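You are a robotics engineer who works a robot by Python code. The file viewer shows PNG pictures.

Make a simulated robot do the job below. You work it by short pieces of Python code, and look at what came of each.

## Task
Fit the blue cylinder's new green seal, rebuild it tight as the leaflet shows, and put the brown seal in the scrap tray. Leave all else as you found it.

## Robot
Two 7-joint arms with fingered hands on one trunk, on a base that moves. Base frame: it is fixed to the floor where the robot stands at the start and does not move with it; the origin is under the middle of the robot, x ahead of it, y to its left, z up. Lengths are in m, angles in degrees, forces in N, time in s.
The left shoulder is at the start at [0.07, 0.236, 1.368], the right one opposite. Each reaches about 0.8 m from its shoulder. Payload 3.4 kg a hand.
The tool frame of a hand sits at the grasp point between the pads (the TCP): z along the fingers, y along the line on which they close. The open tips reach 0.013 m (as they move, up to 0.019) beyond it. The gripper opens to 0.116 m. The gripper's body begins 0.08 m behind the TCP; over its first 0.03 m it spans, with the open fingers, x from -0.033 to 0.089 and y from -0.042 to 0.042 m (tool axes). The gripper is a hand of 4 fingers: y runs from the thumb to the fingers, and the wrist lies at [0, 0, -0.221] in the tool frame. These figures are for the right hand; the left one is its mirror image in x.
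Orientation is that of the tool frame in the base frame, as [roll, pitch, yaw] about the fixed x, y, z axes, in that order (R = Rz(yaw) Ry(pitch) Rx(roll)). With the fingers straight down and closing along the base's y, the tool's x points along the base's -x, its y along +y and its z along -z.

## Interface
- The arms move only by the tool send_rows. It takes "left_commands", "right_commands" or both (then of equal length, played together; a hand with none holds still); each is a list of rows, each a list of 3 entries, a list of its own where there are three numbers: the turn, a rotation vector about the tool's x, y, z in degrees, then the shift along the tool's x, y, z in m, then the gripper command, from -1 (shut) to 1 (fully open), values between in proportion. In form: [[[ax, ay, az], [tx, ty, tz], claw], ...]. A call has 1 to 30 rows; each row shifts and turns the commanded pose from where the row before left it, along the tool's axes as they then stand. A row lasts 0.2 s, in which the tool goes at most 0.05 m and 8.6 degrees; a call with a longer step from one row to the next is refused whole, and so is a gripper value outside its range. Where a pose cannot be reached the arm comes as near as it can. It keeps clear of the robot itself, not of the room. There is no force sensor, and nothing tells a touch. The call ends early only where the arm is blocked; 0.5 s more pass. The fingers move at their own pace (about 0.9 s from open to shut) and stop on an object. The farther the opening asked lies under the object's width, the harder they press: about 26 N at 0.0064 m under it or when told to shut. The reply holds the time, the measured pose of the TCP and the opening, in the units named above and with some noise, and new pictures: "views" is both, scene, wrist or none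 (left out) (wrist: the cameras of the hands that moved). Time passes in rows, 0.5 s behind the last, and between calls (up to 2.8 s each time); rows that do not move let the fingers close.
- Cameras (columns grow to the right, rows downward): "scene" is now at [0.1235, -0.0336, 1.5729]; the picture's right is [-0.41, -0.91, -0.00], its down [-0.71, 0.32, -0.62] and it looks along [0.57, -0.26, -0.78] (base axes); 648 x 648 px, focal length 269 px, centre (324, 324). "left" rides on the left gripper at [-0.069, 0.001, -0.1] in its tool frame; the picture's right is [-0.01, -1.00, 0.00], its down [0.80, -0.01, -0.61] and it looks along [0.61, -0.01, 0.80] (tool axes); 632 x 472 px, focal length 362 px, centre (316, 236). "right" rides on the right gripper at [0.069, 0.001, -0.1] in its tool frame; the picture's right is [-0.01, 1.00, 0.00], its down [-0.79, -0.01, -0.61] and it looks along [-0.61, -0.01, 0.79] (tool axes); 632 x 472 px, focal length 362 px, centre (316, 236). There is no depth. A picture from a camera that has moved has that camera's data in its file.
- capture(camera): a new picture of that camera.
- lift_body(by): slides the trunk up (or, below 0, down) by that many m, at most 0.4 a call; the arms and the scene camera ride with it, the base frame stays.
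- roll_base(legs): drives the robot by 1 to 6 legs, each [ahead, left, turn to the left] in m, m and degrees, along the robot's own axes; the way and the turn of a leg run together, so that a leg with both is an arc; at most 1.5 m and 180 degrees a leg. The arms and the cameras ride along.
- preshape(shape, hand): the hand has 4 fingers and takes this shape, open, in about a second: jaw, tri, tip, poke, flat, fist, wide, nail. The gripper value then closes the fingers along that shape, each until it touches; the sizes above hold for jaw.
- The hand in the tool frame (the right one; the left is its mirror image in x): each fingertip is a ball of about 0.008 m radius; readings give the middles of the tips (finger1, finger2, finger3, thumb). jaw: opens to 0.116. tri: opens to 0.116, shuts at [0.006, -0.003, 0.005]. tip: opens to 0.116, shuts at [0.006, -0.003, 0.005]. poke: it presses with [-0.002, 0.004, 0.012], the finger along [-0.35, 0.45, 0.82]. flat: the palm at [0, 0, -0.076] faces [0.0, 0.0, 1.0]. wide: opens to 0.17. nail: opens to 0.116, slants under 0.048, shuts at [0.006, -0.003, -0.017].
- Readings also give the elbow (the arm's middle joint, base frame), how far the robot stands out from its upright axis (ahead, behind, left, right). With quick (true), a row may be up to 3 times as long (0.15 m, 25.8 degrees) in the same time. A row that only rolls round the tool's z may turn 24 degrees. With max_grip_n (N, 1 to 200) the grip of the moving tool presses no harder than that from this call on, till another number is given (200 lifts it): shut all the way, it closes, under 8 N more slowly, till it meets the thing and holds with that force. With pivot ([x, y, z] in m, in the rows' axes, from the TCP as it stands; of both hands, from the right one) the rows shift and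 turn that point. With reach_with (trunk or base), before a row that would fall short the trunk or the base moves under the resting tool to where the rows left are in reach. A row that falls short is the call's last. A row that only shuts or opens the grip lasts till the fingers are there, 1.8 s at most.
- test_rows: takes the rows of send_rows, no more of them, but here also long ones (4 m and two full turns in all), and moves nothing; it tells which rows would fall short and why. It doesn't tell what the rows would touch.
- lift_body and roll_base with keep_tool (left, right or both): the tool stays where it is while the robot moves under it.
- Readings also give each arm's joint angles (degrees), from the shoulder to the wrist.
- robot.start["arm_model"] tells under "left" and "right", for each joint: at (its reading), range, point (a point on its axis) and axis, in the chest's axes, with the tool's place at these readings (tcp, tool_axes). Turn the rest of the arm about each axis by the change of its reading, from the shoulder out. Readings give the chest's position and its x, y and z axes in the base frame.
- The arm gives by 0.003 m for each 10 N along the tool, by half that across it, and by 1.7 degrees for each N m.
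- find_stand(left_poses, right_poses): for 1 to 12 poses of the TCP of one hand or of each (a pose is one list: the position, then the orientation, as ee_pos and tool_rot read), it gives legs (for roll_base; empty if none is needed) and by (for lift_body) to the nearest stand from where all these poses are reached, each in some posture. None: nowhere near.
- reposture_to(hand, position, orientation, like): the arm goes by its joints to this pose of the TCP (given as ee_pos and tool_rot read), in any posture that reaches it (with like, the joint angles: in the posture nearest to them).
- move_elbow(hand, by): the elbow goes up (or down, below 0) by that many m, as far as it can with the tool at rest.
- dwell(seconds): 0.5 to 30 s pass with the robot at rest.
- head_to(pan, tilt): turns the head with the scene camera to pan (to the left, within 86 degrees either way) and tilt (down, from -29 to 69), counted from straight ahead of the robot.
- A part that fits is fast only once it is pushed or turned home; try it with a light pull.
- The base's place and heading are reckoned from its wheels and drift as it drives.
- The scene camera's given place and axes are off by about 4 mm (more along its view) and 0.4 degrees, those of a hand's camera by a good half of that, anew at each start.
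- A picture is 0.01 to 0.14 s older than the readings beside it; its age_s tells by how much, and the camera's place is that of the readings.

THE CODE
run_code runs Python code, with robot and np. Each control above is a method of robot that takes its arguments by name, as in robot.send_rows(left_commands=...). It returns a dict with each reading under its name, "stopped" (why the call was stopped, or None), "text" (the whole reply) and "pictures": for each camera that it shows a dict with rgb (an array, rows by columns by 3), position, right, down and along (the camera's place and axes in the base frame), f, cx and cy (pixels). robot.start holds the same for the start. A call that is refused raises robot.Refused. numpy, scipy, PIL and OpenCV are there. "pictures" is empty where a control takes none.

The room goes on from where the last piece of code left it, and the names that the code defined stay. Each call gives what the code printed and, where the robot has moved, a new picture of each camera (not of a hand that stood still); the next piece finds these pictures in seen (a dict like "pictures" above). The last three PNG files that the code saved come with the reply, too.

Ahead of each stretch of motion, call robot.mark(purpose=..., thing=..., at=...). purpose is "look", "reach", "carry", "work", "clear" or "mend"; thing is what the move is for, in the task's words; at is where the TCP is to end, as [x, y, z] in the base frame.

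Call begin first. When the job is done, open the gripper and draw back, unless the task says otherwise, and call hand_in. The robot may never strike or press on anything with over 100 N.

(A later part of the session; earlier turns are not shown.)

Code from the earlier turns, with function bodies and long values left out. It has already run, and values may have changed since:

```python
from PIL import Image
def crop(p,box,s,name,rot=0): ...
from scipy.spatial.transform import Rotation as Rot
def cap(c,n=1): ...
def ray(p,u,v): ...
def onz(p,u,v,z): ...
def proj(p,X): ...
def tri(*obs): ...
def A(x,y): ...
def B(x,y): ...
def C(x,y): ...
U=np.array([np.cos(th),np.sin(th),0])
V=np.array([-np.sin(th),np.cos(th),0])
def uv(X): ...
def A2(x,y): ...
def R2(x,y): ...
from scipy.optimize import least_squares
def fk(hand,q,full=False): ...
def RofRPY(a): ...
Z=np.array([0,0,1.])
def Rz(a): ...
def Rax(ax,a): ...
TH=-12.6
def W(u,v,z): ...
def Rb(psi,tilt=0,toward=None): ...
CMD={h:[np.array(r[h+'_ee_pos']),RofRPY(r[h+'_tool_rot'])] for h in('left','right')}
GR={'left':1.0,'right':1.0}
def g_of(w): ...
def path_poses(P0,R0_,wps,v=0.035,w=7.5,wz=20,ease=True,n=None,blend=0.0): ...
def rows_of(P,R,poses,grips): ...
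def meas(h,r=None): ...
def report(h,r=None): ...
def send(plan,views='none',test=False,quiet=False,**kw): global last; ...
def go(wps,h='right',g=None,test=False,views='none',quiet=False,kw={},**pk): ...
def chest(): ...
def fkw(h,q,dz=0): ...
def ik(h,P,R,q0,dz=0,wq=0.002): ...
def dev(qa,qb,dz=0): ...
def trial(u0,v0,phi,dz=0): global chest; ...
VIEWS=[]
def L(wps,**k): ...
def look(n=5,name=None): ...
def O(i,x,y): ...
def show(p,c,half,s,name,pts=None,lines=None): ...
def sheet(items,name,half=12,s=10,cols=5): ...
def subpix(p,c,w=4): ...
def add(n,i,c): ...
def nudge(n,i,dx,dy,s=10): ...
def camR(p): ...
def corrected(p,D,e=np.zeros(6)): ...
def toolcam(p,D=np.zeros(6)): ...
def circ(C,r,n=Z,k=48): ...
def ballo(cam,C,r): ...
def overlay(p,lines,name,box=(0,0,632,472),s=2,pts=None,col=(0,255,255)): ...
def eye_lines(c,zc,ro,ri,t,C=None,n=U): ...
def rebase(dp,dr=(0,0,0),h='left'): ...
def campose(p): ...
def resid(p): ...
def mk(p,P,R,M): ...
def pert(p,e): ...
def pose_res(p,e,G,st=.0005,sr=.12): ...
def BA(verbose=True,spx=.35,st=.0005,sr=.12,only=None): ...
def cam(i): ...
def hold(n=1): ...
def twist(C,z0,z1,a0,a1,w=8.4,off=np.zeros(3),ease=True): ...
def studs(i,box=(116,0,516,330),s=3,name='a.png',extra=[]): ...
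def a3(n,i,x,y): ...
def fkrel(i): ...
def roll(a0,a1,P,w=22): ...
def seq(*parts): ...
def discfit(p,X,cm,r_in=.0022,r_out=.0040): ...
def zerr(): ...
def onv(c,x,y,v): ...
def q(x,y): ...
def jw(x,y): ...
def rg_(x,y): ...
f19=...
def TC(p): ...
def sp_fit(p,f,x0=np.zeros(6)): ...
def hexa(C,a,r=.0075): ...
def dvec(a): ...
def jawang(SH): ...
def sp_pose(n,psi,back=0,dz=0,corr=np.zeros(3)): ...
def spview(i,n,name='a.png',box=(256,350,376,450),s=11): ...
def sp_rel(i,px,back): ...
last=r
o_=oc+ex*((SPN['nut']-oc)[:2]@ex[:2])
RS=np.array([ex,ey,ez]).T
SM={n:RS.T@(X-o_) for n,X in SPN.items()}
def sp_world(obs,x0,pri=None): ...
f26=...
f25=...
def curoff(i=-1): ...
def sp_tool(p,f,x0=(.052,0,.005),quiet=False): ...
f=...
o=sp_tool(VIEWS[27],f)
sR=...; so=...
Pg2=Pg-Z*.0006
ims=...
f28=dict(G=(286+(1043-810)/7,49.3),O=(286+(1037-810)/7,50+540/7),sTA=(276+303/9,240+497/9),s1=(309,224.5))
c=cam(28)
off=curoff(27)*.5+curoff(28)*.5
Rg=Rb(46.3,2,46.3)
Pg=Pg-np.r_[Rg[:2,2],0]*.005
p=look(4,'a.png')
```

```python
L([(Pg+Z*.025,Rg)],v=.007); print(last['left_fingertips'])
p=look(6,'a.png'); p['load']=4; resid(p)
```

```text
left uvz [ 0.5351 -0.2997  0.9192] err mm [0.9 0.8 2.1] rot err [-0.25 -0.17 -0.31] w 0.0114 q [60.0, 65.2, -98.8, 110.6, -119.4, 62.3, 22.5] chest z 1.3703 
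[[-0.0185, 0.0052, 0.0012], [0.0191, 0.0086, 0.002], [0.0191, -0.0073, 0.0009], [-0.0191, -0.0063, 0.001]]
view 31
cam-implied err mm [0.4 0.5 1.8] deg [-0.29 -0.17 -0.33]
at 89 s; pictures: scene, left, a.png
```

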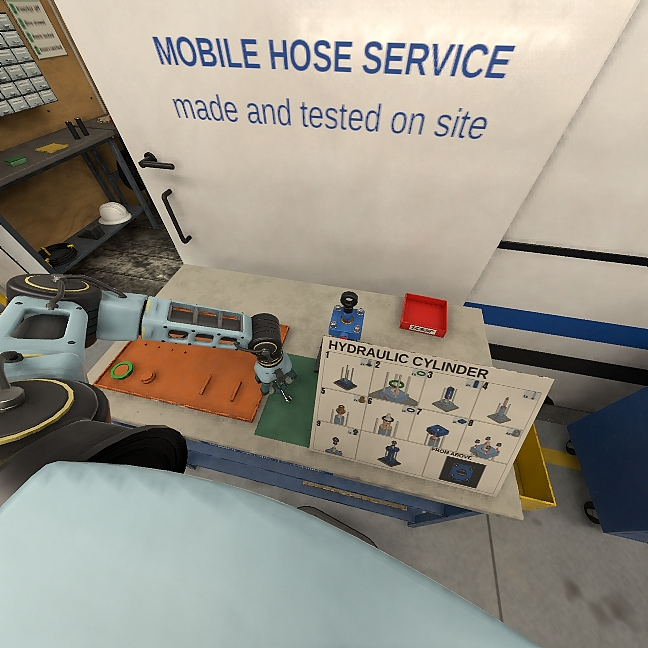

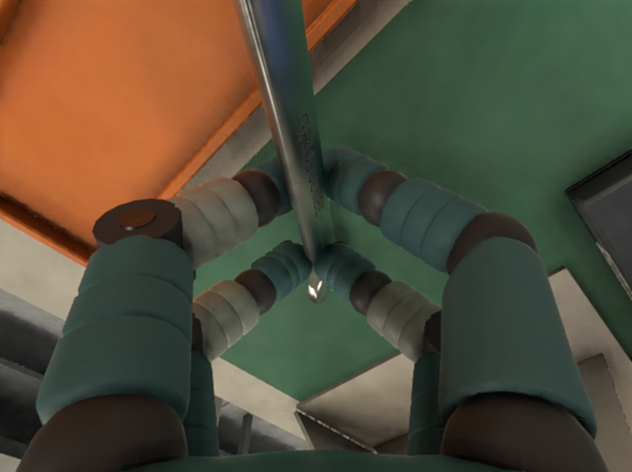

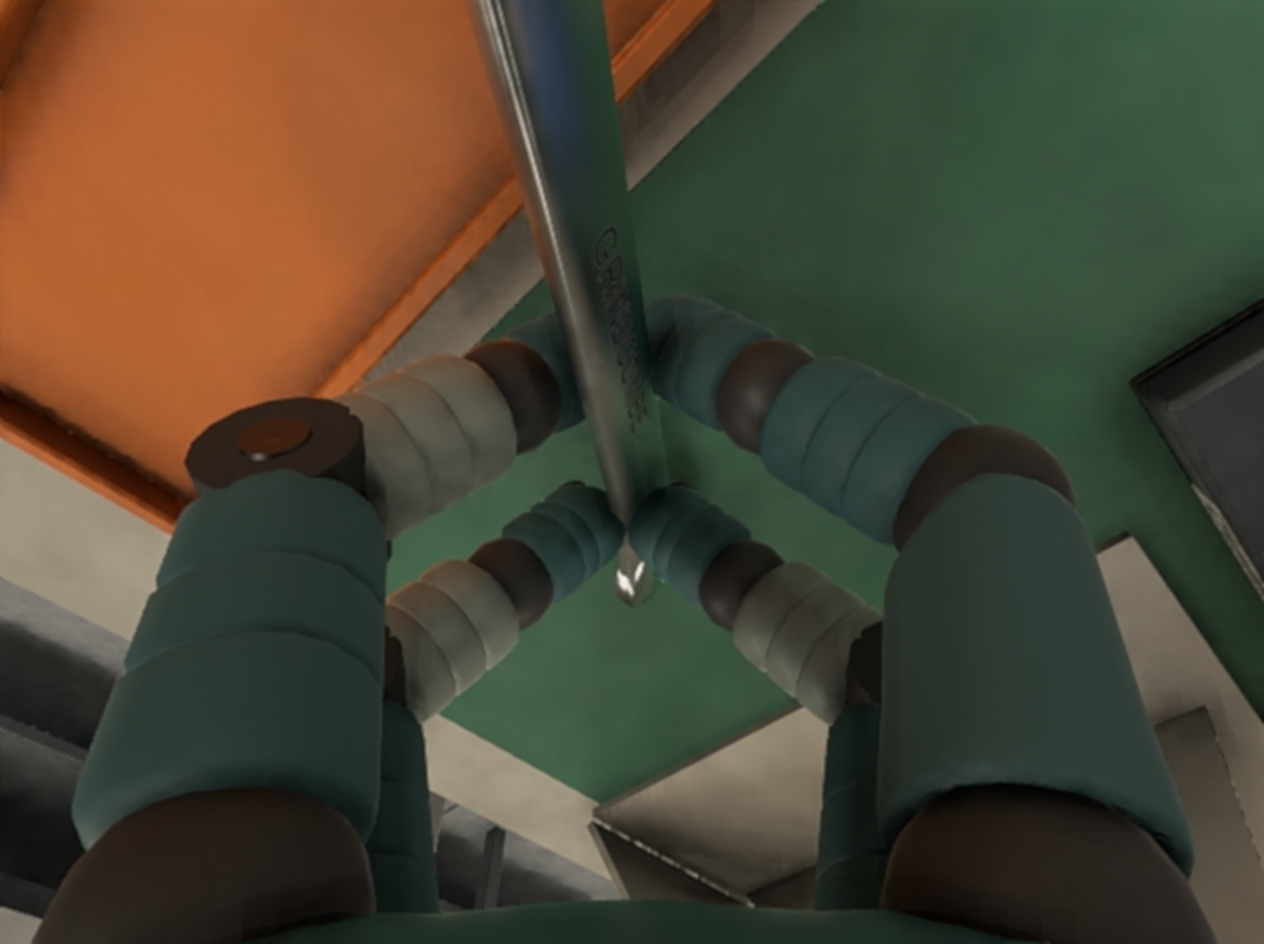

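```python
p=look(8); p['load']=4; print(np.abs(p['rgb'].astype(float)-VIEWS[31]['rgb']).mean())
s6=cap('scene',6)
a=overlay(p,[],None,(225,0,365,320),3.6)
g=np.clip((overlay(p,[],None,(280,100,340,240),8).astype(float)-15)*2.4,0,255).astype(np.uint8)
b=overlay(s6,[],None,(250,360,310,420),9)
H=max(a.shape[0],g.shape[0]); pad=lambda im:np.vstack([im,np.zeros((H-im.shape[0],im.shape[1],3),np.uint8)])
Image.fromarray(np.hstack([pad(a),pad(g),pad(np.vstack([b,overlay(p,[],None,(286,250,346,310),9)]))])).save('a.png')
```

```text
view 32
1.6715185403704498
at 89 s; pictures: a.png
```

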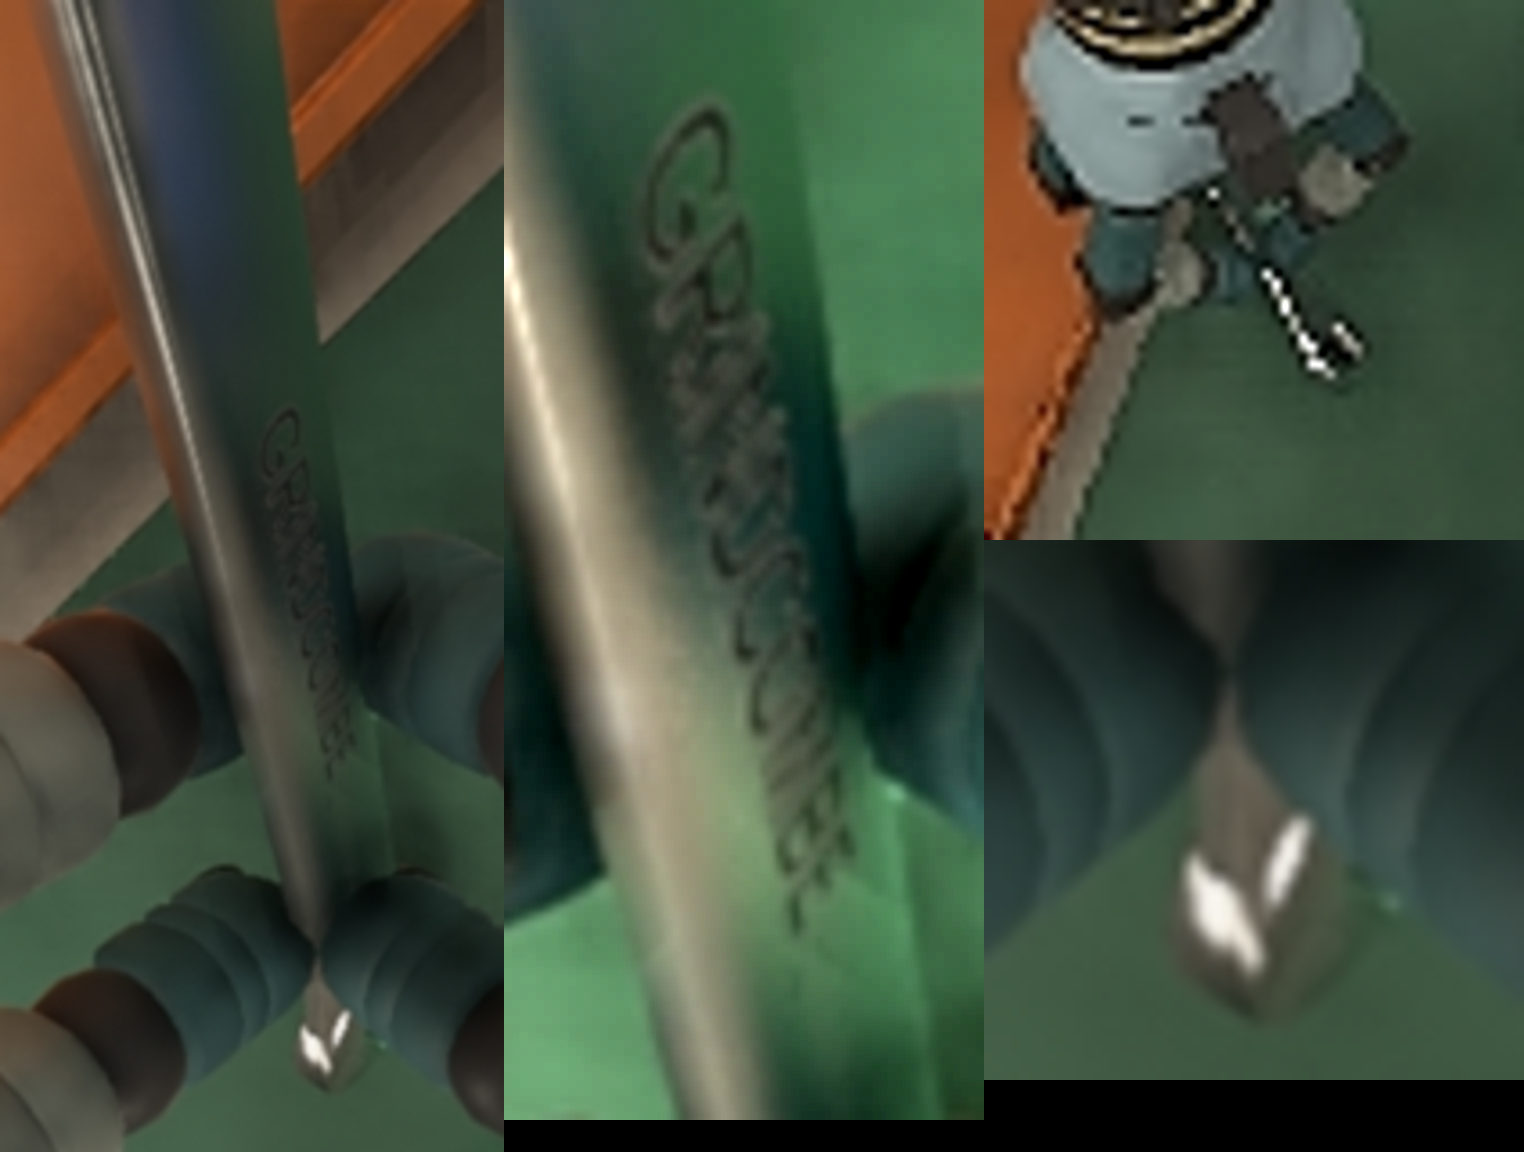

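```python
X=onz(cam(19),290+173/7,195+725/7,.8919); SM['E']=RS.T@(X-o_); print(SM['E'])
for n,px in(('Gb',(290+(468-350)/7,195+100/7)),('Gt',(290+(556-350)/7,195+95/7)),('Eb',(290+(486-350)/7,195+725/7)),('Et',(290+(563-350)/7,195+725/7))):
    SM[n]=RS.T@(onz(cam(19),*px,.8922 if n[0]=='G' else .8919)-o_)
f=dict(G=(305.1,113.5),O=(315.1,186.2),Eb=(280+(793-504)/8,100+930/8),Et=(280+(850-504)/8,100+868/8),Gb=(280+(648-504)/8,100+200/8),Gt=(280+(727-504)/8,100+150/8),sTA=(316.9,302.8))
tc=TC(VIEWS[32]); Rn=np.diag([-1.,1,-1])
def T(x,X): return Rot.from_euler('xyz',x[3:]).apply(Rn@X)+x[:3]
best=None
for r0_ in(-1,1):
  s=least_squares(lambda x:np.concatenate([(proj(tc,T(x,SM[n]))-c_) for n,c_ in f.items()]),[.05,0,.02,r0_,-.4,0],x_scale=1e-3)
  print(s.cost,s.x[:3],np.degrees(s.x[3:]))
  if best is None or s.cost<best.cost: best=s
xs=best.x; c=cam(32)
for n,X in dict(tipA=SM['sTA'],tipC=SM['sTC'],low=np.array([.002,-.0175,0]),a33=np.array([.033,0,0]),a72=np.array([.072,0,0]),ring=np.array([.15,0,0])).items(): print(n,T(xs,X),uv(c['P']+c['R']@T(xs,X)))
```

```text
[ 0.0626 -0.001   0.0023]
38.197256701773554 [ 0.0543 -0.002   0.0229] [-38.621  -20.308   -3.6084]
38.197256701802544 [ 0.0543 -0.002   0.0229] [-38.621  -20.308   -3.6084]
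tipA [ 0.0656 -0.0036  0.0245] [ 0.4925 -0.349   0.8922]
tipC [ 0.0583 -0.0139  0.0311] [ 0.5051 -0.3508  0.8858]
low [ 0.0478 -0.0153  0.0325] [ 0.5134 -0.3442  0.8848]
a33 [ 0.0234 -0.      0.0115] [ 0.5188 -0.3165  0.9066]
a72 [-0.0131  0.0023 -0.0021] [ 0.5421 -0.289   0.9214]
ring [-0.0861  0.0069 -0.0292] [ 0.5887 -0.2339  0.9509]
at 89 s; pictures: none, as the robot has not moved
```

```python
Pr=W(.549,-.301,.8955); Rr=Rb(90,2,90)
robot.mark(purpose='mend',thing='spanner (lay it square across the tray rim)',at=Pr.tolist())
ps=path_poses(*CMD['left'],[(Pr+Z*.020,Rr)],w=5)+path_poses(Pr+Z*.020,Rr,[(Pr,Rr)],v=.007)
send(seq((ps,GR['left']),([(Pr,Rr)],g_of(.024))))
p=look(5,'b.png'); p['load']=4
Pv=W(.549,-.235,.945); Rv=Rb(90,7,90)
robot.mark(purpose='reach',thing='spanner (by its ring)',at=W(.549,-.222,.906).tolist())
L([(Pr+Z*.03,Rr),(Pv,Rv)],v=.025,g=g_of(.034),blend=.8)
p=look(6,'a.png'); p['load']=4; resid(p)
```

```text
left uvz [ 0.5497 -0.2999  0.8971] err mm [0.7 1.1 1.6] rot err [-0.08  0.12 -0.3 ] w 0.0239 q [56.0, 60.7, -95.1, 102.5, -117.4, 62.4, 62.0] chest z 1.3701 
view 33
left uvz [ 0.5491 -0.2349  0.9462] err mm [0.1 0.1 1.2] rot err [-0.53 -0.08 -0.12] w 0.034 q [59.2, 72.6, -92.9, 110.2, -115.7, 68.8, 56.6] chest z 1.3702 
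view 34
cam-implied err mm [-0.4  0.6  2. ] deg [-0.47  0.04 -0.27]
at 95 s; pictures: scene, left, b.png, a.png
```

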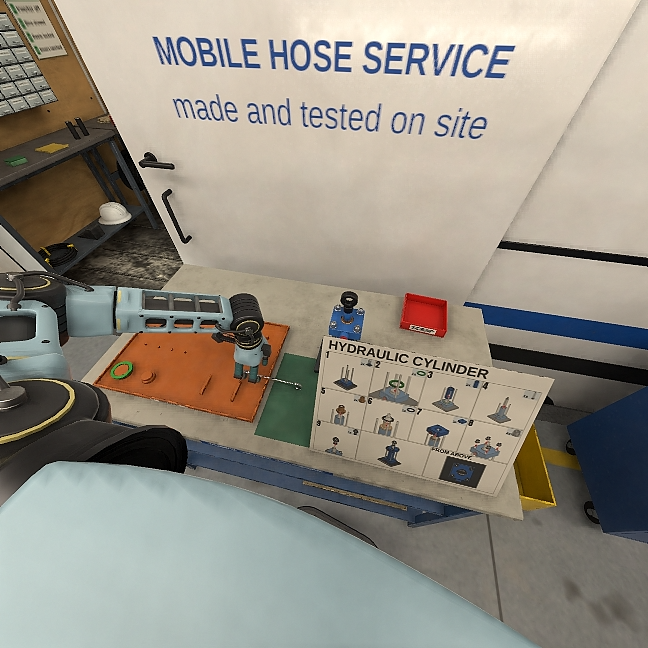

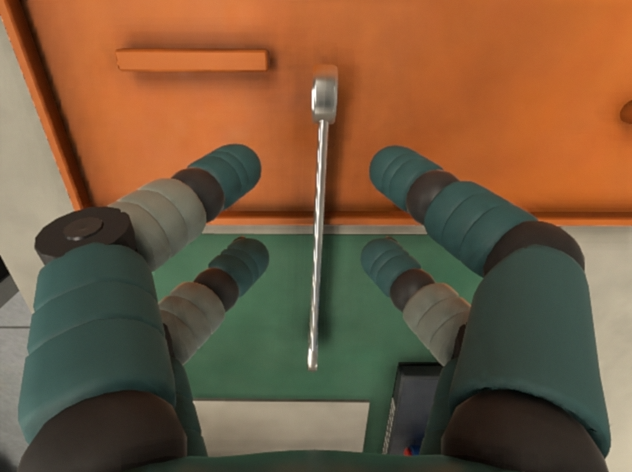

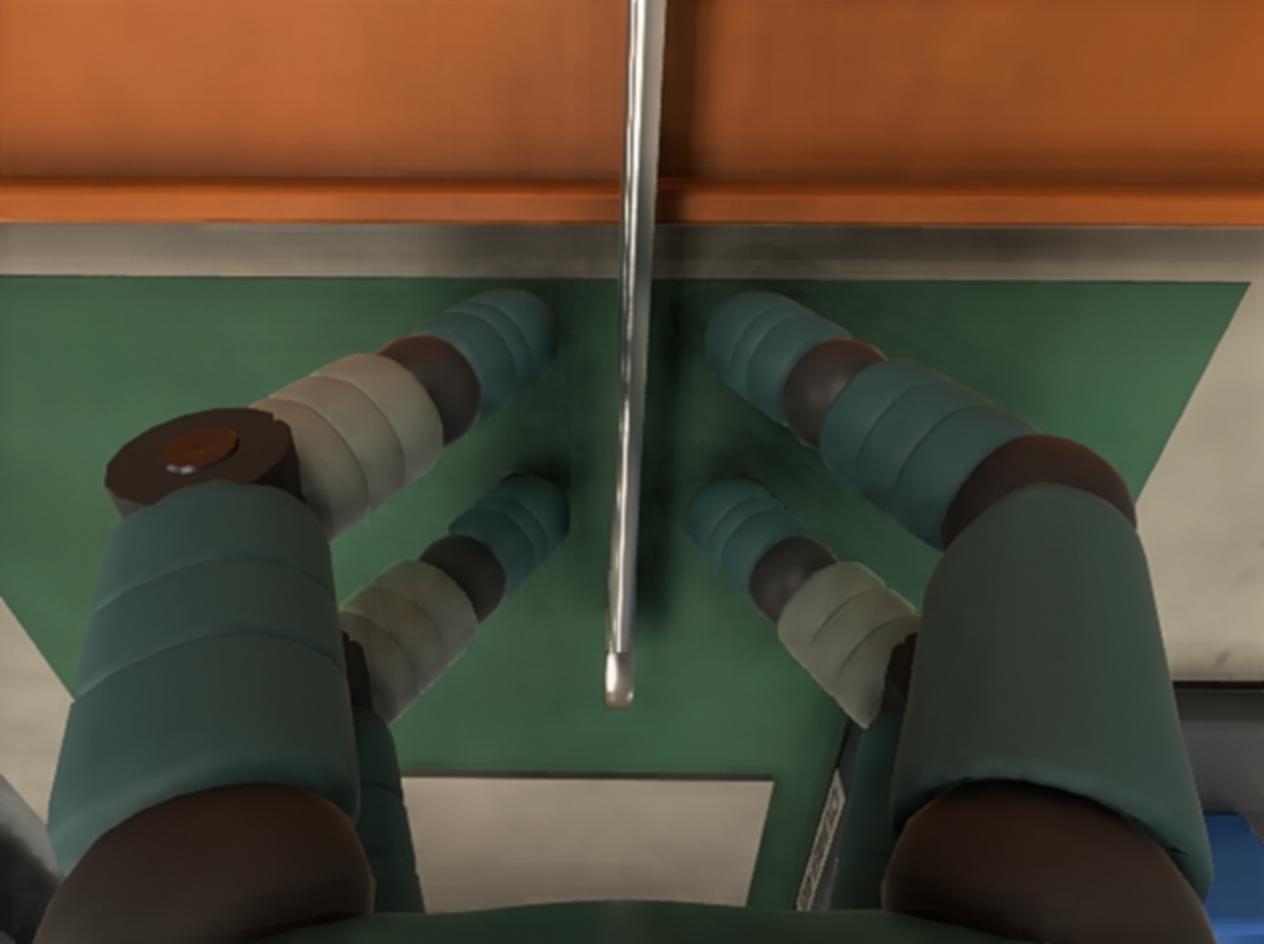

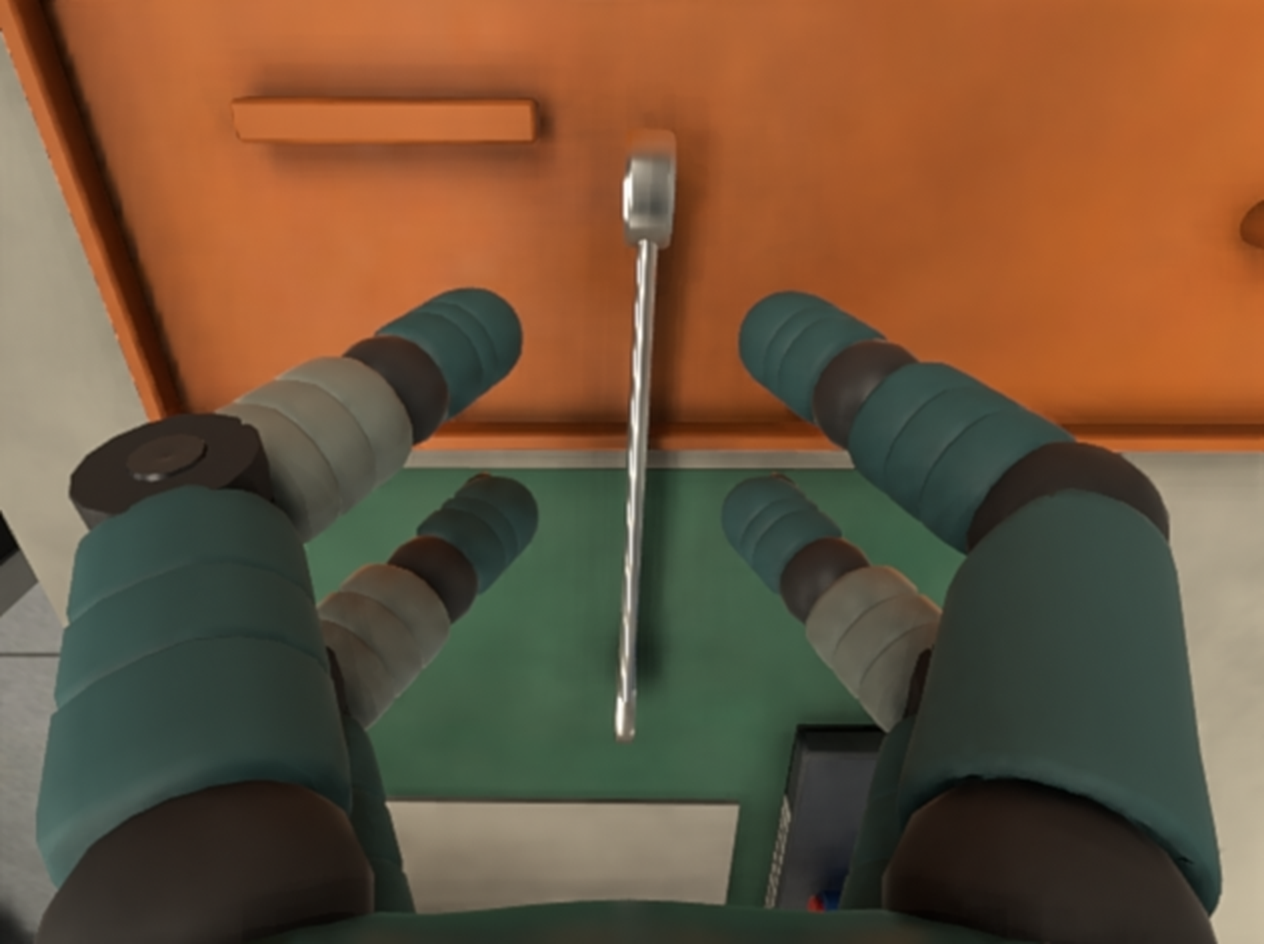

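```python
c=cam(34); ring=onz(c,324.5,94.5,.901); head=onz(c,312.7,369,.906); print(uv(ring),uv(head),uv(onz(c,319.5,218,.9065)))
off=curoff(34)
d=ring-head; d[2]=0; d/=np.linalg.norm(d); az=np.degrees(np.arctan2(d@V,d@U)); print(az)
Rt=Rb(az,3,az); ty=Rt[:,1]
Pt=ring-d*.019; Pt[2]=.9135; Pt=Pt-off      # ball middles at z 0.9085, near the ring's top
robot.mark(purpose='mend',thing='spanner (tip it flat)',at=(Pt+ty*.022).tolist())
L([(Pt+ty*.010,Rt)],v=.02,g=g_of(.040))
p=look(3,'b.png'); p['load']=4
L([(Pt+ty*.022,Rt)],v=.004)
p=look(6,'a.png'); p['load']=4; resid(p)
```

```text
[ 0.5526 -0.2014  0.901 ] [ 0.5481 -0.3576  0.906 ] [ 0.5511 -0.2538  0.9065]
88.3343656216226
left uvz [ 0.542  -0.217   0.9139] err mm [-0.3  3.4  1.9] rot err [-0.02 -0.1  -0.24] w 0.0389 q [55.1, 74.1, -94.2, 106.2, -115.0, 59.4, 50.8] chest z 1.3702 
view 35
left uvz [ 0.5299 -0.2188  0.9137] err mm [-0.4  1.3  1.7] rot err [ 0.05 -0.22 -0.25] w 0.0395 q [54.3, 75.3, -94.5, 108.6, -116.4, 59.1, 52.5] chest z 1.3702 
view 36
cam-implied err mm [0.1 2.4 0.7] deg [ 0.03 -0.09 -0.26]
at 98 s; pictures: scene, left, b.png, a.png
```

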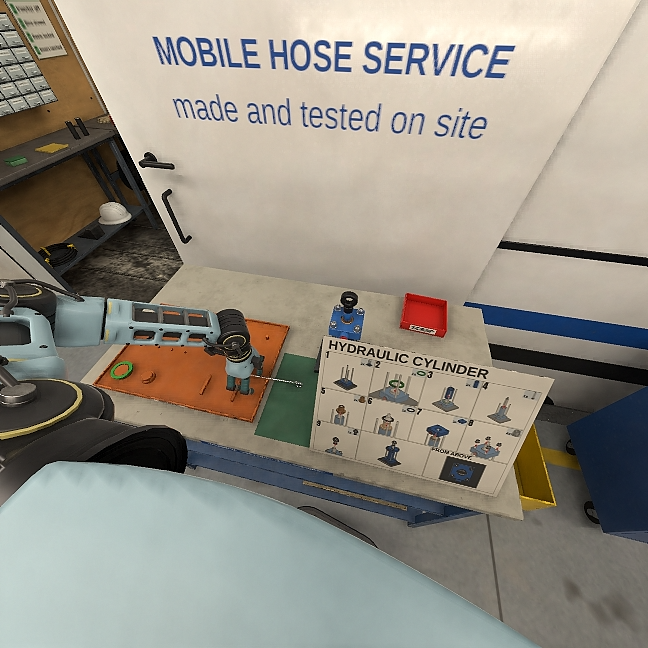

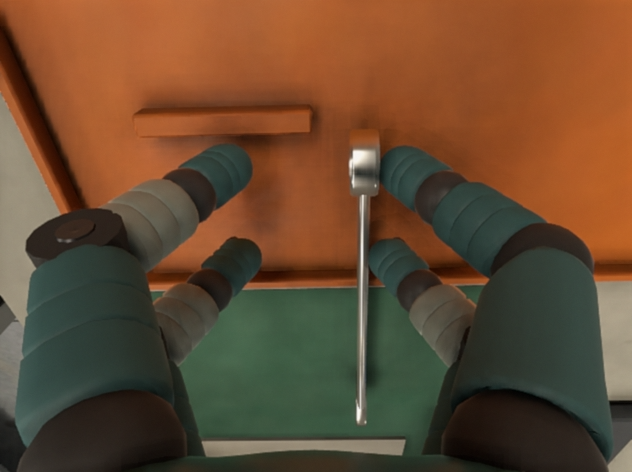

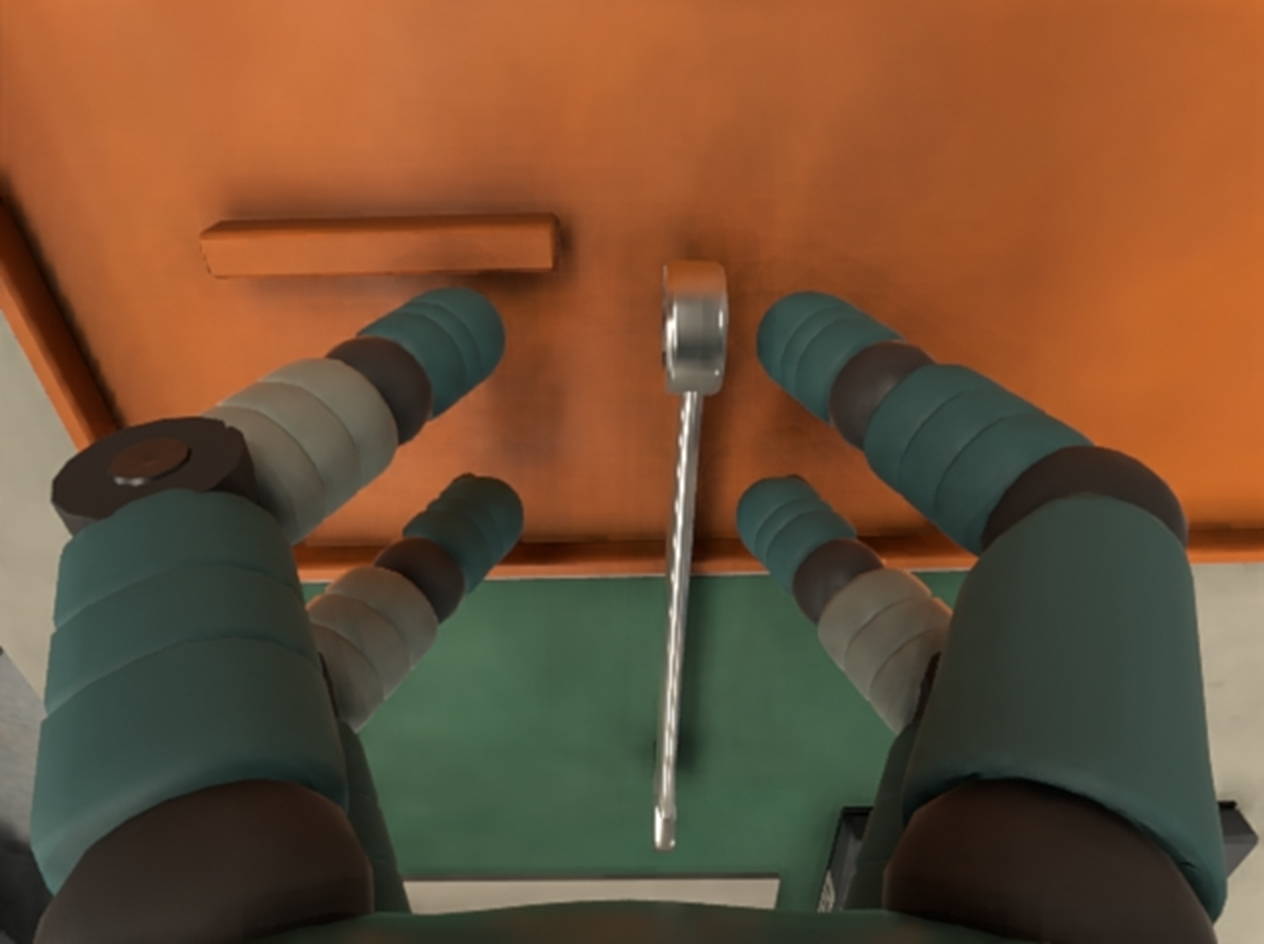

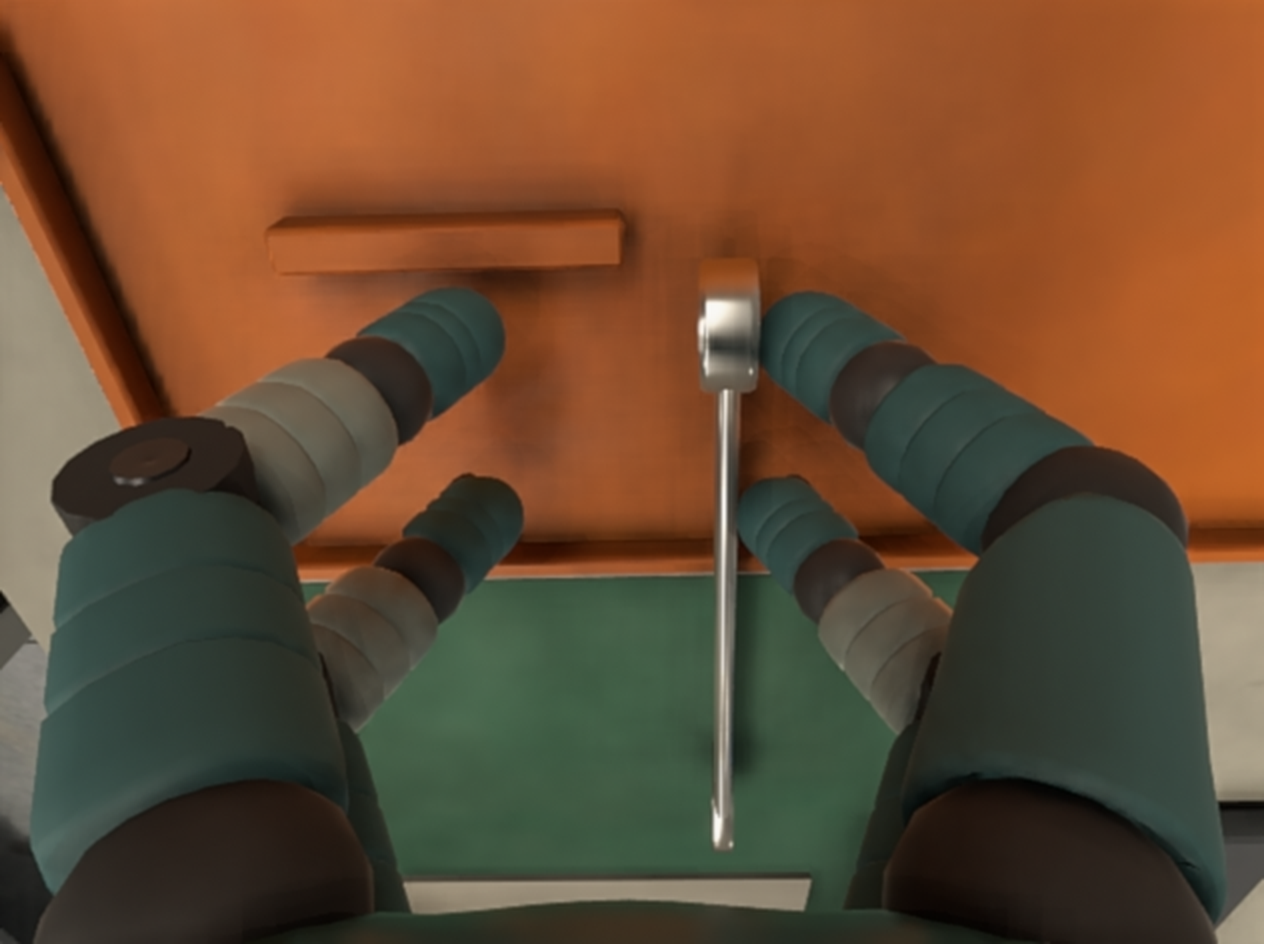

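```python
P1=Pt+ty*.021-d*.028; P2=P1+ty*.012
robot.mark(purpose='mend',thing='spanner (tip it flat)',at=P2.tolist())
send(seq((path_poses(*CMD['left'],[(P1,Rt)],v=.015)+path_poses(P1,Rt,[(P2,Rt)],v=.006,ease=False),GR['left'])))
p=look(6,'a.png'); p['load']=4; resid(p)
```

```text
left uvz [ 0.5197 -0.248   0.913 ] err mm [ 1.3 -0.3  1. ] rot err [ 0.05 -0.22 -0.25] w 0.0395 q [53.6, 72.7, -94.3, 111.6, -119.6, 61.4, 58.5] chest z 1.37 
view 37
cam-implied err mm [-1.   1.4  1.4] deg [ 0.05 -0.15 -0.2 ]
at 99 s; pictures: scene, left, a.png
```

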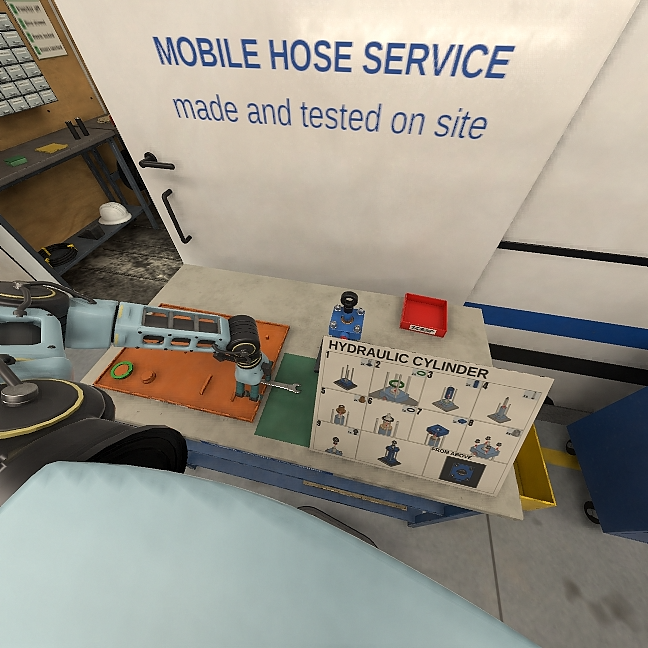

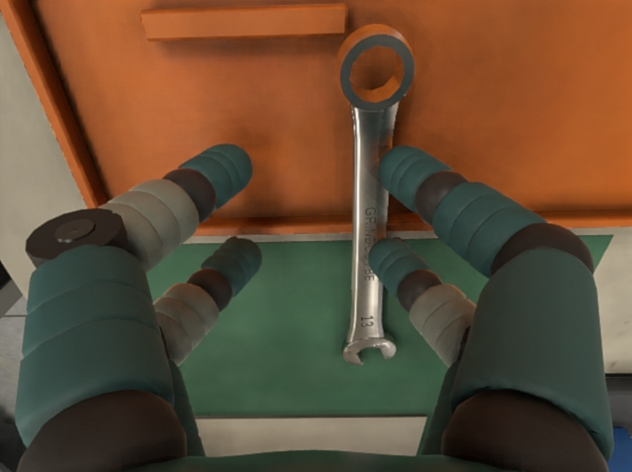

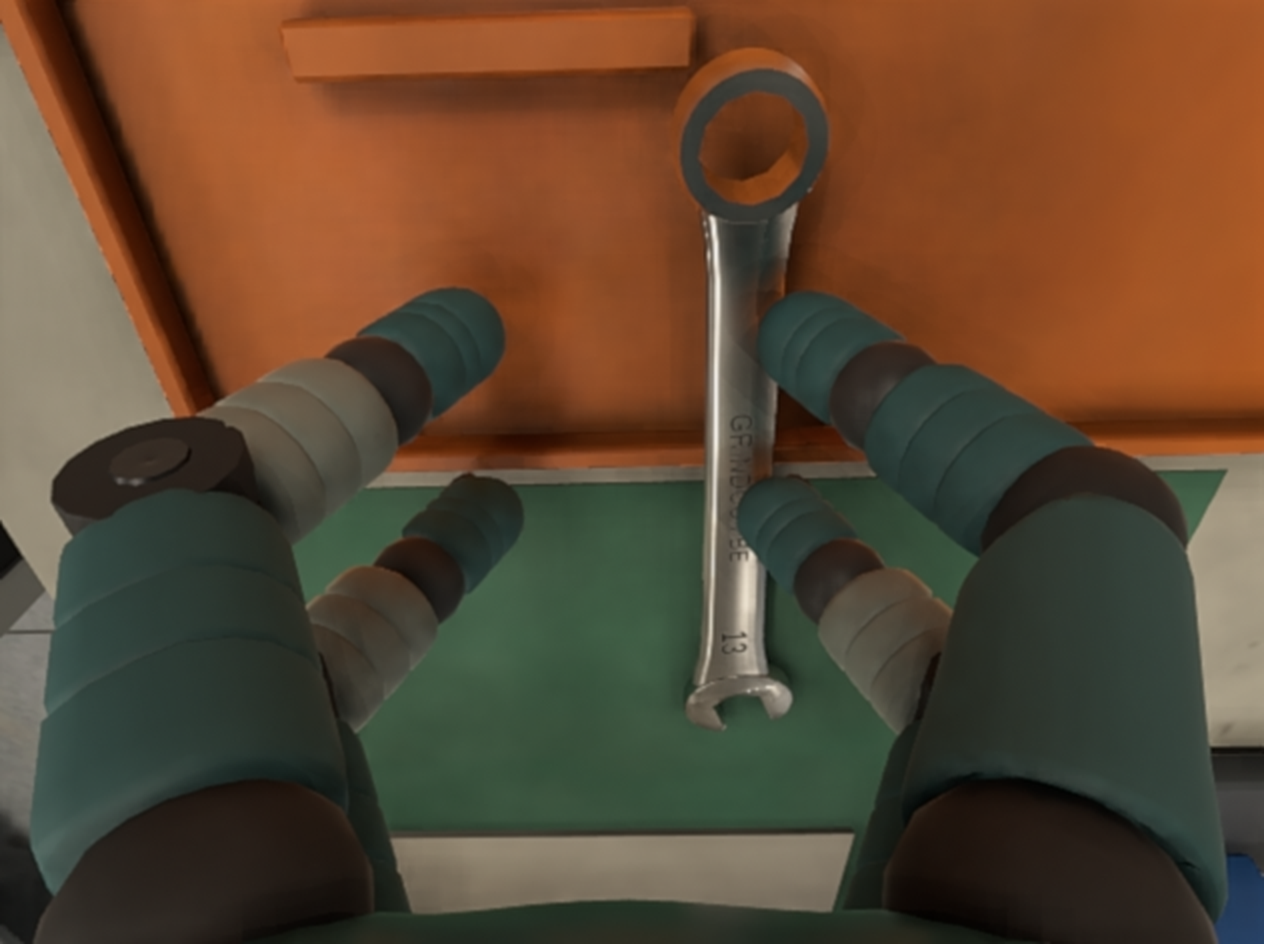

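```python
p=VIEWS[37]
a=overlay(p,[],None,(330,15,425,120),8); b=overlay(p,[],None,(335,300,405,375),10); g=overlay(p,[],None,(335,200,405,209+0),10)
Image.fromarray(np.hstack([a,np.vstack([b,overlay(p,[],None,(335,203,405,212),10)])])).save('a.png')
```

```text
at 99 s; pictures: a.png
```

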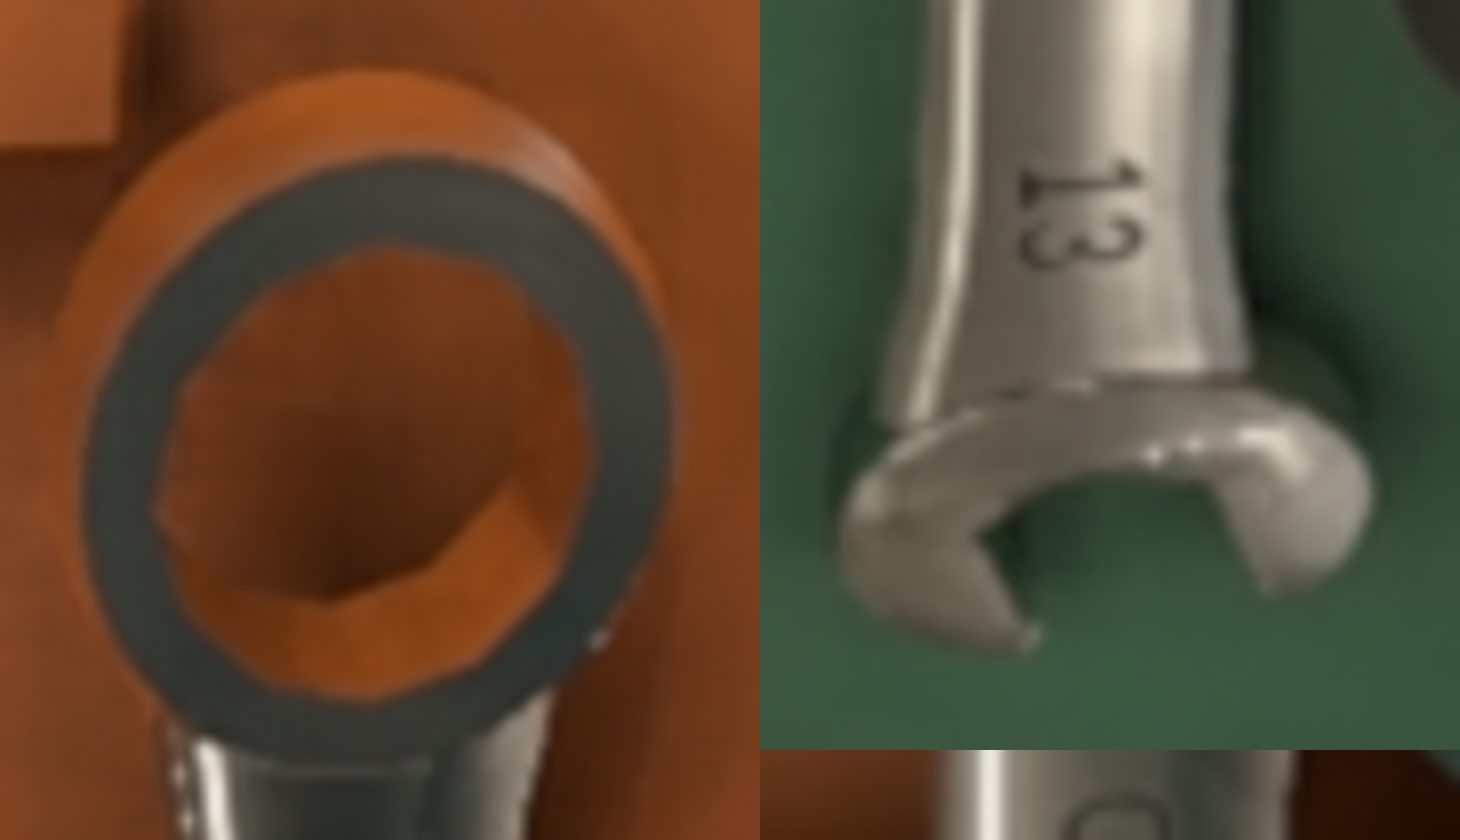

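```python
c=cam(19)
for n in('rL','rN','rR'):
    o,dd=ray(c,*f19[n]); o=RS.T@(o-o_); dd=RS.T@dd; SM[n]=o+dd*(.0052-o[2])/dd[2]; print(n,SM[n])
SM['rc']=(SM['rL']+SM['rR'])/2; SM['rF']=2*SM['rc']-SM['rN']
f={n:(330+x/8,15+y/8) for n,(x,y) in dict(rL=(153,510),rR=(597,460),rN=(372,702),rF=(388,240)).items()}
f.update({n:(335+(x-760)/10,300+y/10) for n,(x,y) in dict(sA=(975,535),sC=(1207,478),sTA=(1040,645),sTC=(1272,598),s1=(1025,180)).items()}); f['G']=(335+35.8,203+4.7)
so,sR=sp_world([(cam(37),f)],np.r_[W(.54,-.35,.885),0,np.radians(-7),np.radians(90+TH)],lambda x,T:[x[3]/np.radians(1.5),(T(x,np.array([-.009,0,-.0026]))[2]-.881)/.001])
for a in(.087,.112,.15): print(a,uv(so+sR@[a,0,0]))
o=sp_tool(VIEWS[37],f,(.1,-.02,.02))
```

```text
rL [0.15   0.0072 0.0052]
rN [ 0.1426 -0.0001  0.0052]
rR [ 0.1503 -0.0073  0.0052]
res 2.8 origin [ 0.543  -0.3495  0.885 ] rpy [ 1.1195 -8.1643 92.5312]
0.087 [ 0.5392 -0.2635  0.8973]
0.112 [ 0.5381 -0.2387  0.9009]
0.15 [ 0.5364 -0.2012  0.9063]
origin mm [102.8 -27.7  22.7] rot [-2.  -5.  -4.4] res px 1.4 mid-plane z at far/near pair [15.3 12. ] nut [ 0.1027 -0.0314  0.0205] jaw 18.9
at 99 s; pictures: none, as the robot has not moved
```

```python
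off=curoff(37)
Rg=Rb(92.5,7.5,92.5); Pg=so+sR@[.131,0,0]-Z*.001-Rg[:,2]*.004-off
robot.mark(purpose='reach',thing='spanner (by its ring)',at=Pg.tolist())
P0=CMD['left'][0]
L([(P0+Z*.008+(Pg-P0)*[.3,.3,0],Rb(90,5,90)),(Pg+Z*.016,Rg),(Pg,Rg)],v=.016,g=g_of(.032),blend=.6)
p=look(6); p['load']=4; resid(p)
def spshow(p,o,name='a.png'):
    tc=TC(p); m=proj(tc,o['rc']); j=proj(tc,o['nut']); ks=['rL','rR','rN','rF','sA','sC','sTA','sTC','s1','G']
    pts=[proj(tc,o[k]) for k in ks]
    b1=(int(m[0])-45,int(m[1])-48,int(m[0])+45,int(m[1])+48); b2=(int(j[0])-36,int(j[1])-45,int(j[0])+36,int(j[1])+27)
    a=overlay(p,[],None,b1,7.5,pts); b=overlay(p,[],None,b2,10,pts)
    Image.fromarray(np.hstack([a,b])).save(name); print('ring box',b1[:2],'x7.5; jaw box',b2[:2],'x10 offset 675'); return b1,b2
def predict(c,so,sR): return {n:c['R'].T@(so+sR@X-c['P']) for n,X in SM.items()}
BX=spshow(p,predict(cam(38),so-Z*.001,sR))
```

```text
left uvz [ 0.5363 -0.2204  0.9072] err mm [-0.8  0.5  1.8] rot err [-0.06  0.21 -0.47] w 0.0316 q [56.5, 70.8, -96.7, 105.8, -118.5, 63.4, 59.4] chest z 1.3699 
view 38
cam-implied err mm [-0.3  1.9  2.3] deg [ 0.08  0.21 -0.38]
ring box (271, 127) x7.5; jaw box (286, 364) x10 offset 675
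at 100 s; pictures: scene, left, a.png
```

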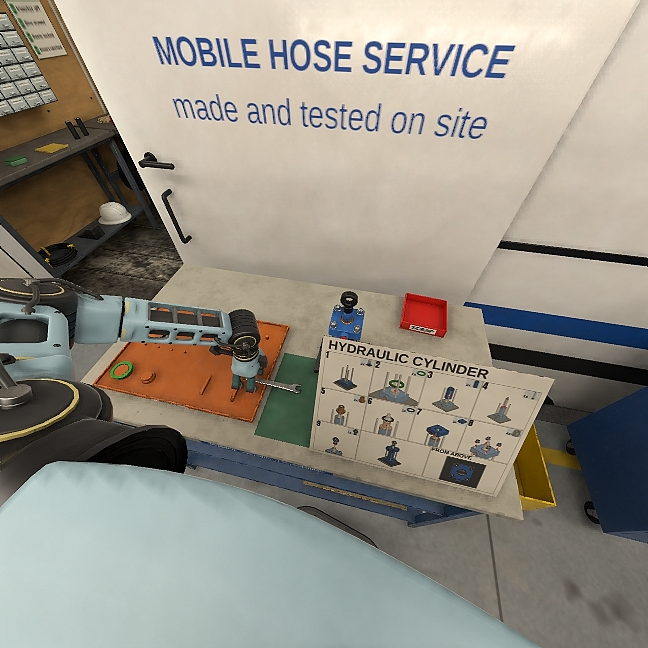

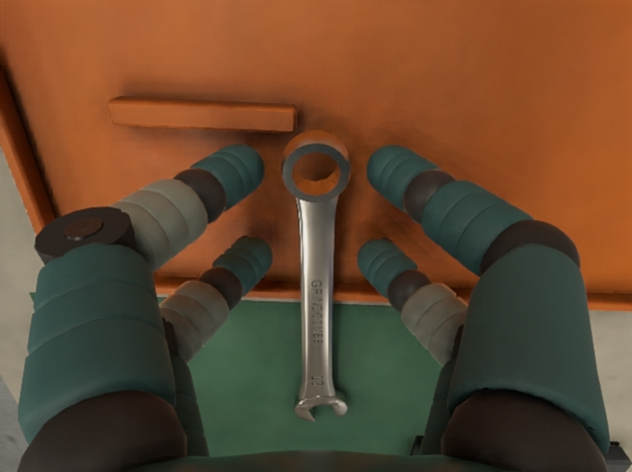

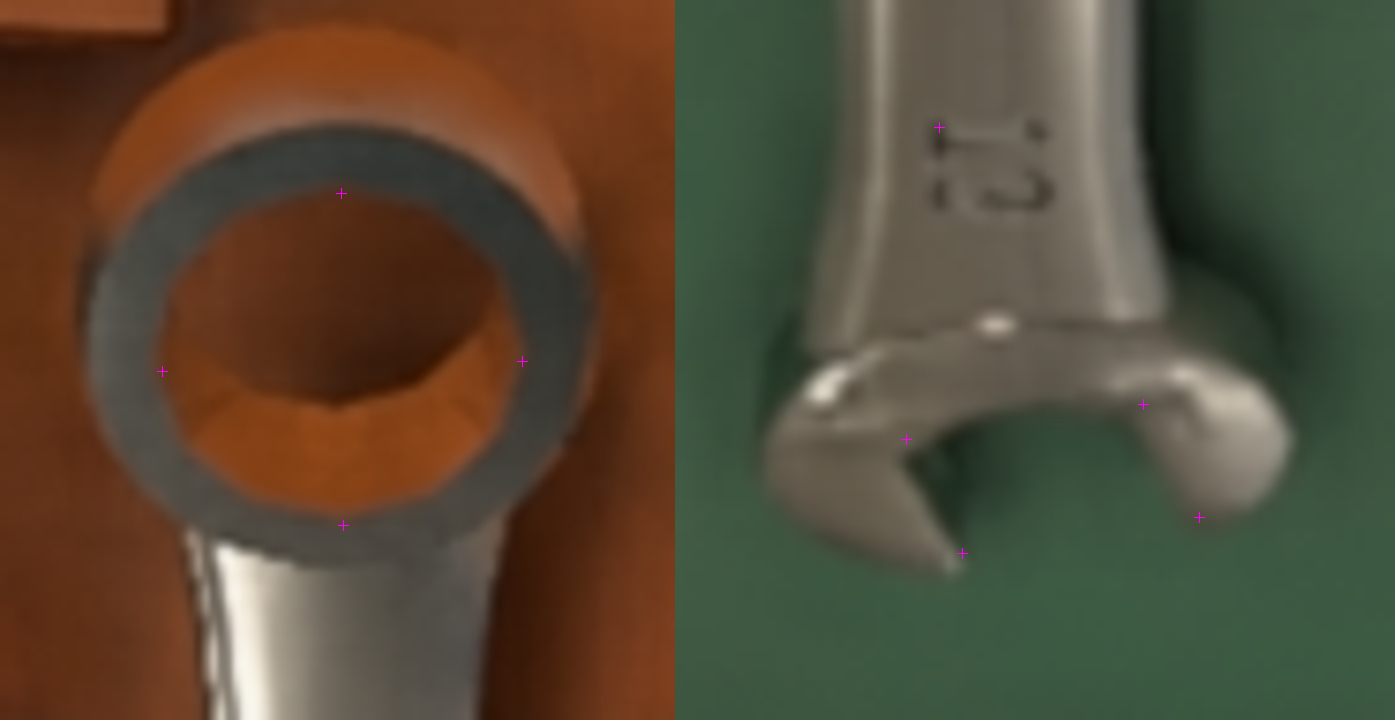

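```python
def picks(BX,ringp,jawp):
    b1,b2=BX; f={n:(b1[0]+x/7.5,b1[1]+y/7.5) for n,(x,y) in ringp.items()}
    f.update({n:(b2[0]+(x-675)/10,b2[1]+y/10) for n,(x,y) in jawp.items()}); return f
f=picks(BX,dict(rL=(157,360),rR=(522,355),rN=(340,516),rF=(338,183)),dict(sA=(902,455),sC=(1138,415),sTA=(962,570),sTC=(1203,525),s1=(937,140)))
o=sp_tool(VIEWS[38],f,(.131,0,.004)); print('ring centre',o['rc'])
print(uv(cam(38)['P']+cam(38)['R']@o['o']),uv(cam(38)['P']+cam(38)['R']@(o['o']+o['R']@[.085,0,0])))
```

```text
origin mm [130.9  -1.5   5. ] rot [-1.6 -0.5 -0.5] res px 0.5 mid-plane z at far/near pair [4.  3.6] nut [ 0.1308 -0.0052  0.0028] jaw 15.0
ring centre [-0.0192 -0.0004 -0.0016]
[ 0.5428 -0.3488  0.8853] [ 0.539  -0.2647  0.8971]
at 100 s; pictures: none, as the robot has not moved
```

```python
Pc,Rc=CMD['left']
send(seq(([(Pc,Rc)],g_of(.0115))),max_grip_n=20); print(last['left_fingertips'])
p=look(4); p['load']=4; BX=spshow(p,o,'b.png')
robot.mark(purpose='carry',thing='spanner',at=(Pc+Z*.03).tolist())
L([(Pc+Z*.03,Rb(92.5,3,92.5))],v=.008); print(last['left_fingertips'])
p=look(6); p['load']=4; BX=spshow(p,o)
```

```text
left uvz [ 0.5361 -0.2203  0.907 ] err mm [-1.1  0.7  1.6] rot err [-0.06  0.21 -0.47] w 0.0159 q [56.5, 70.8, -96.8, 105.8, -118.6, 63.4, 59.4] chest z 1.3699 
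[[-0.0195, 0.014, 0.0041], [0.0194, 0.0129, 0.0033], [0.0183, -0.0099, 0.0026], [-0.0183, -0.0143, 0.004]]
view 39
ring box (271, 126) x7.5; jaw box (286, 365) x10 offset 675
left uvz [ 0.5373 -0.2194  0.9367] err mm [0.2 1.6 1.3] rot err [-0.13 -0.18 -0.31] w 0.0163 q [57.9, 77.0, -94.4, 110.7, -113.7, 62.0, 55.2] chest z 1.3699 
[[-0.0195, 0.014, 0.0041], [0.0194, 0.0129, 0.0033], [0.0183, -0.0099, 0.0026], [-0.0178, -0.0151, 0.0035]]
view 40
ring box (271, 126) x7.5; jaw box (286, 365) x10 offset 675
at 104 s; pictures: scene, left, b.png, a.png
```

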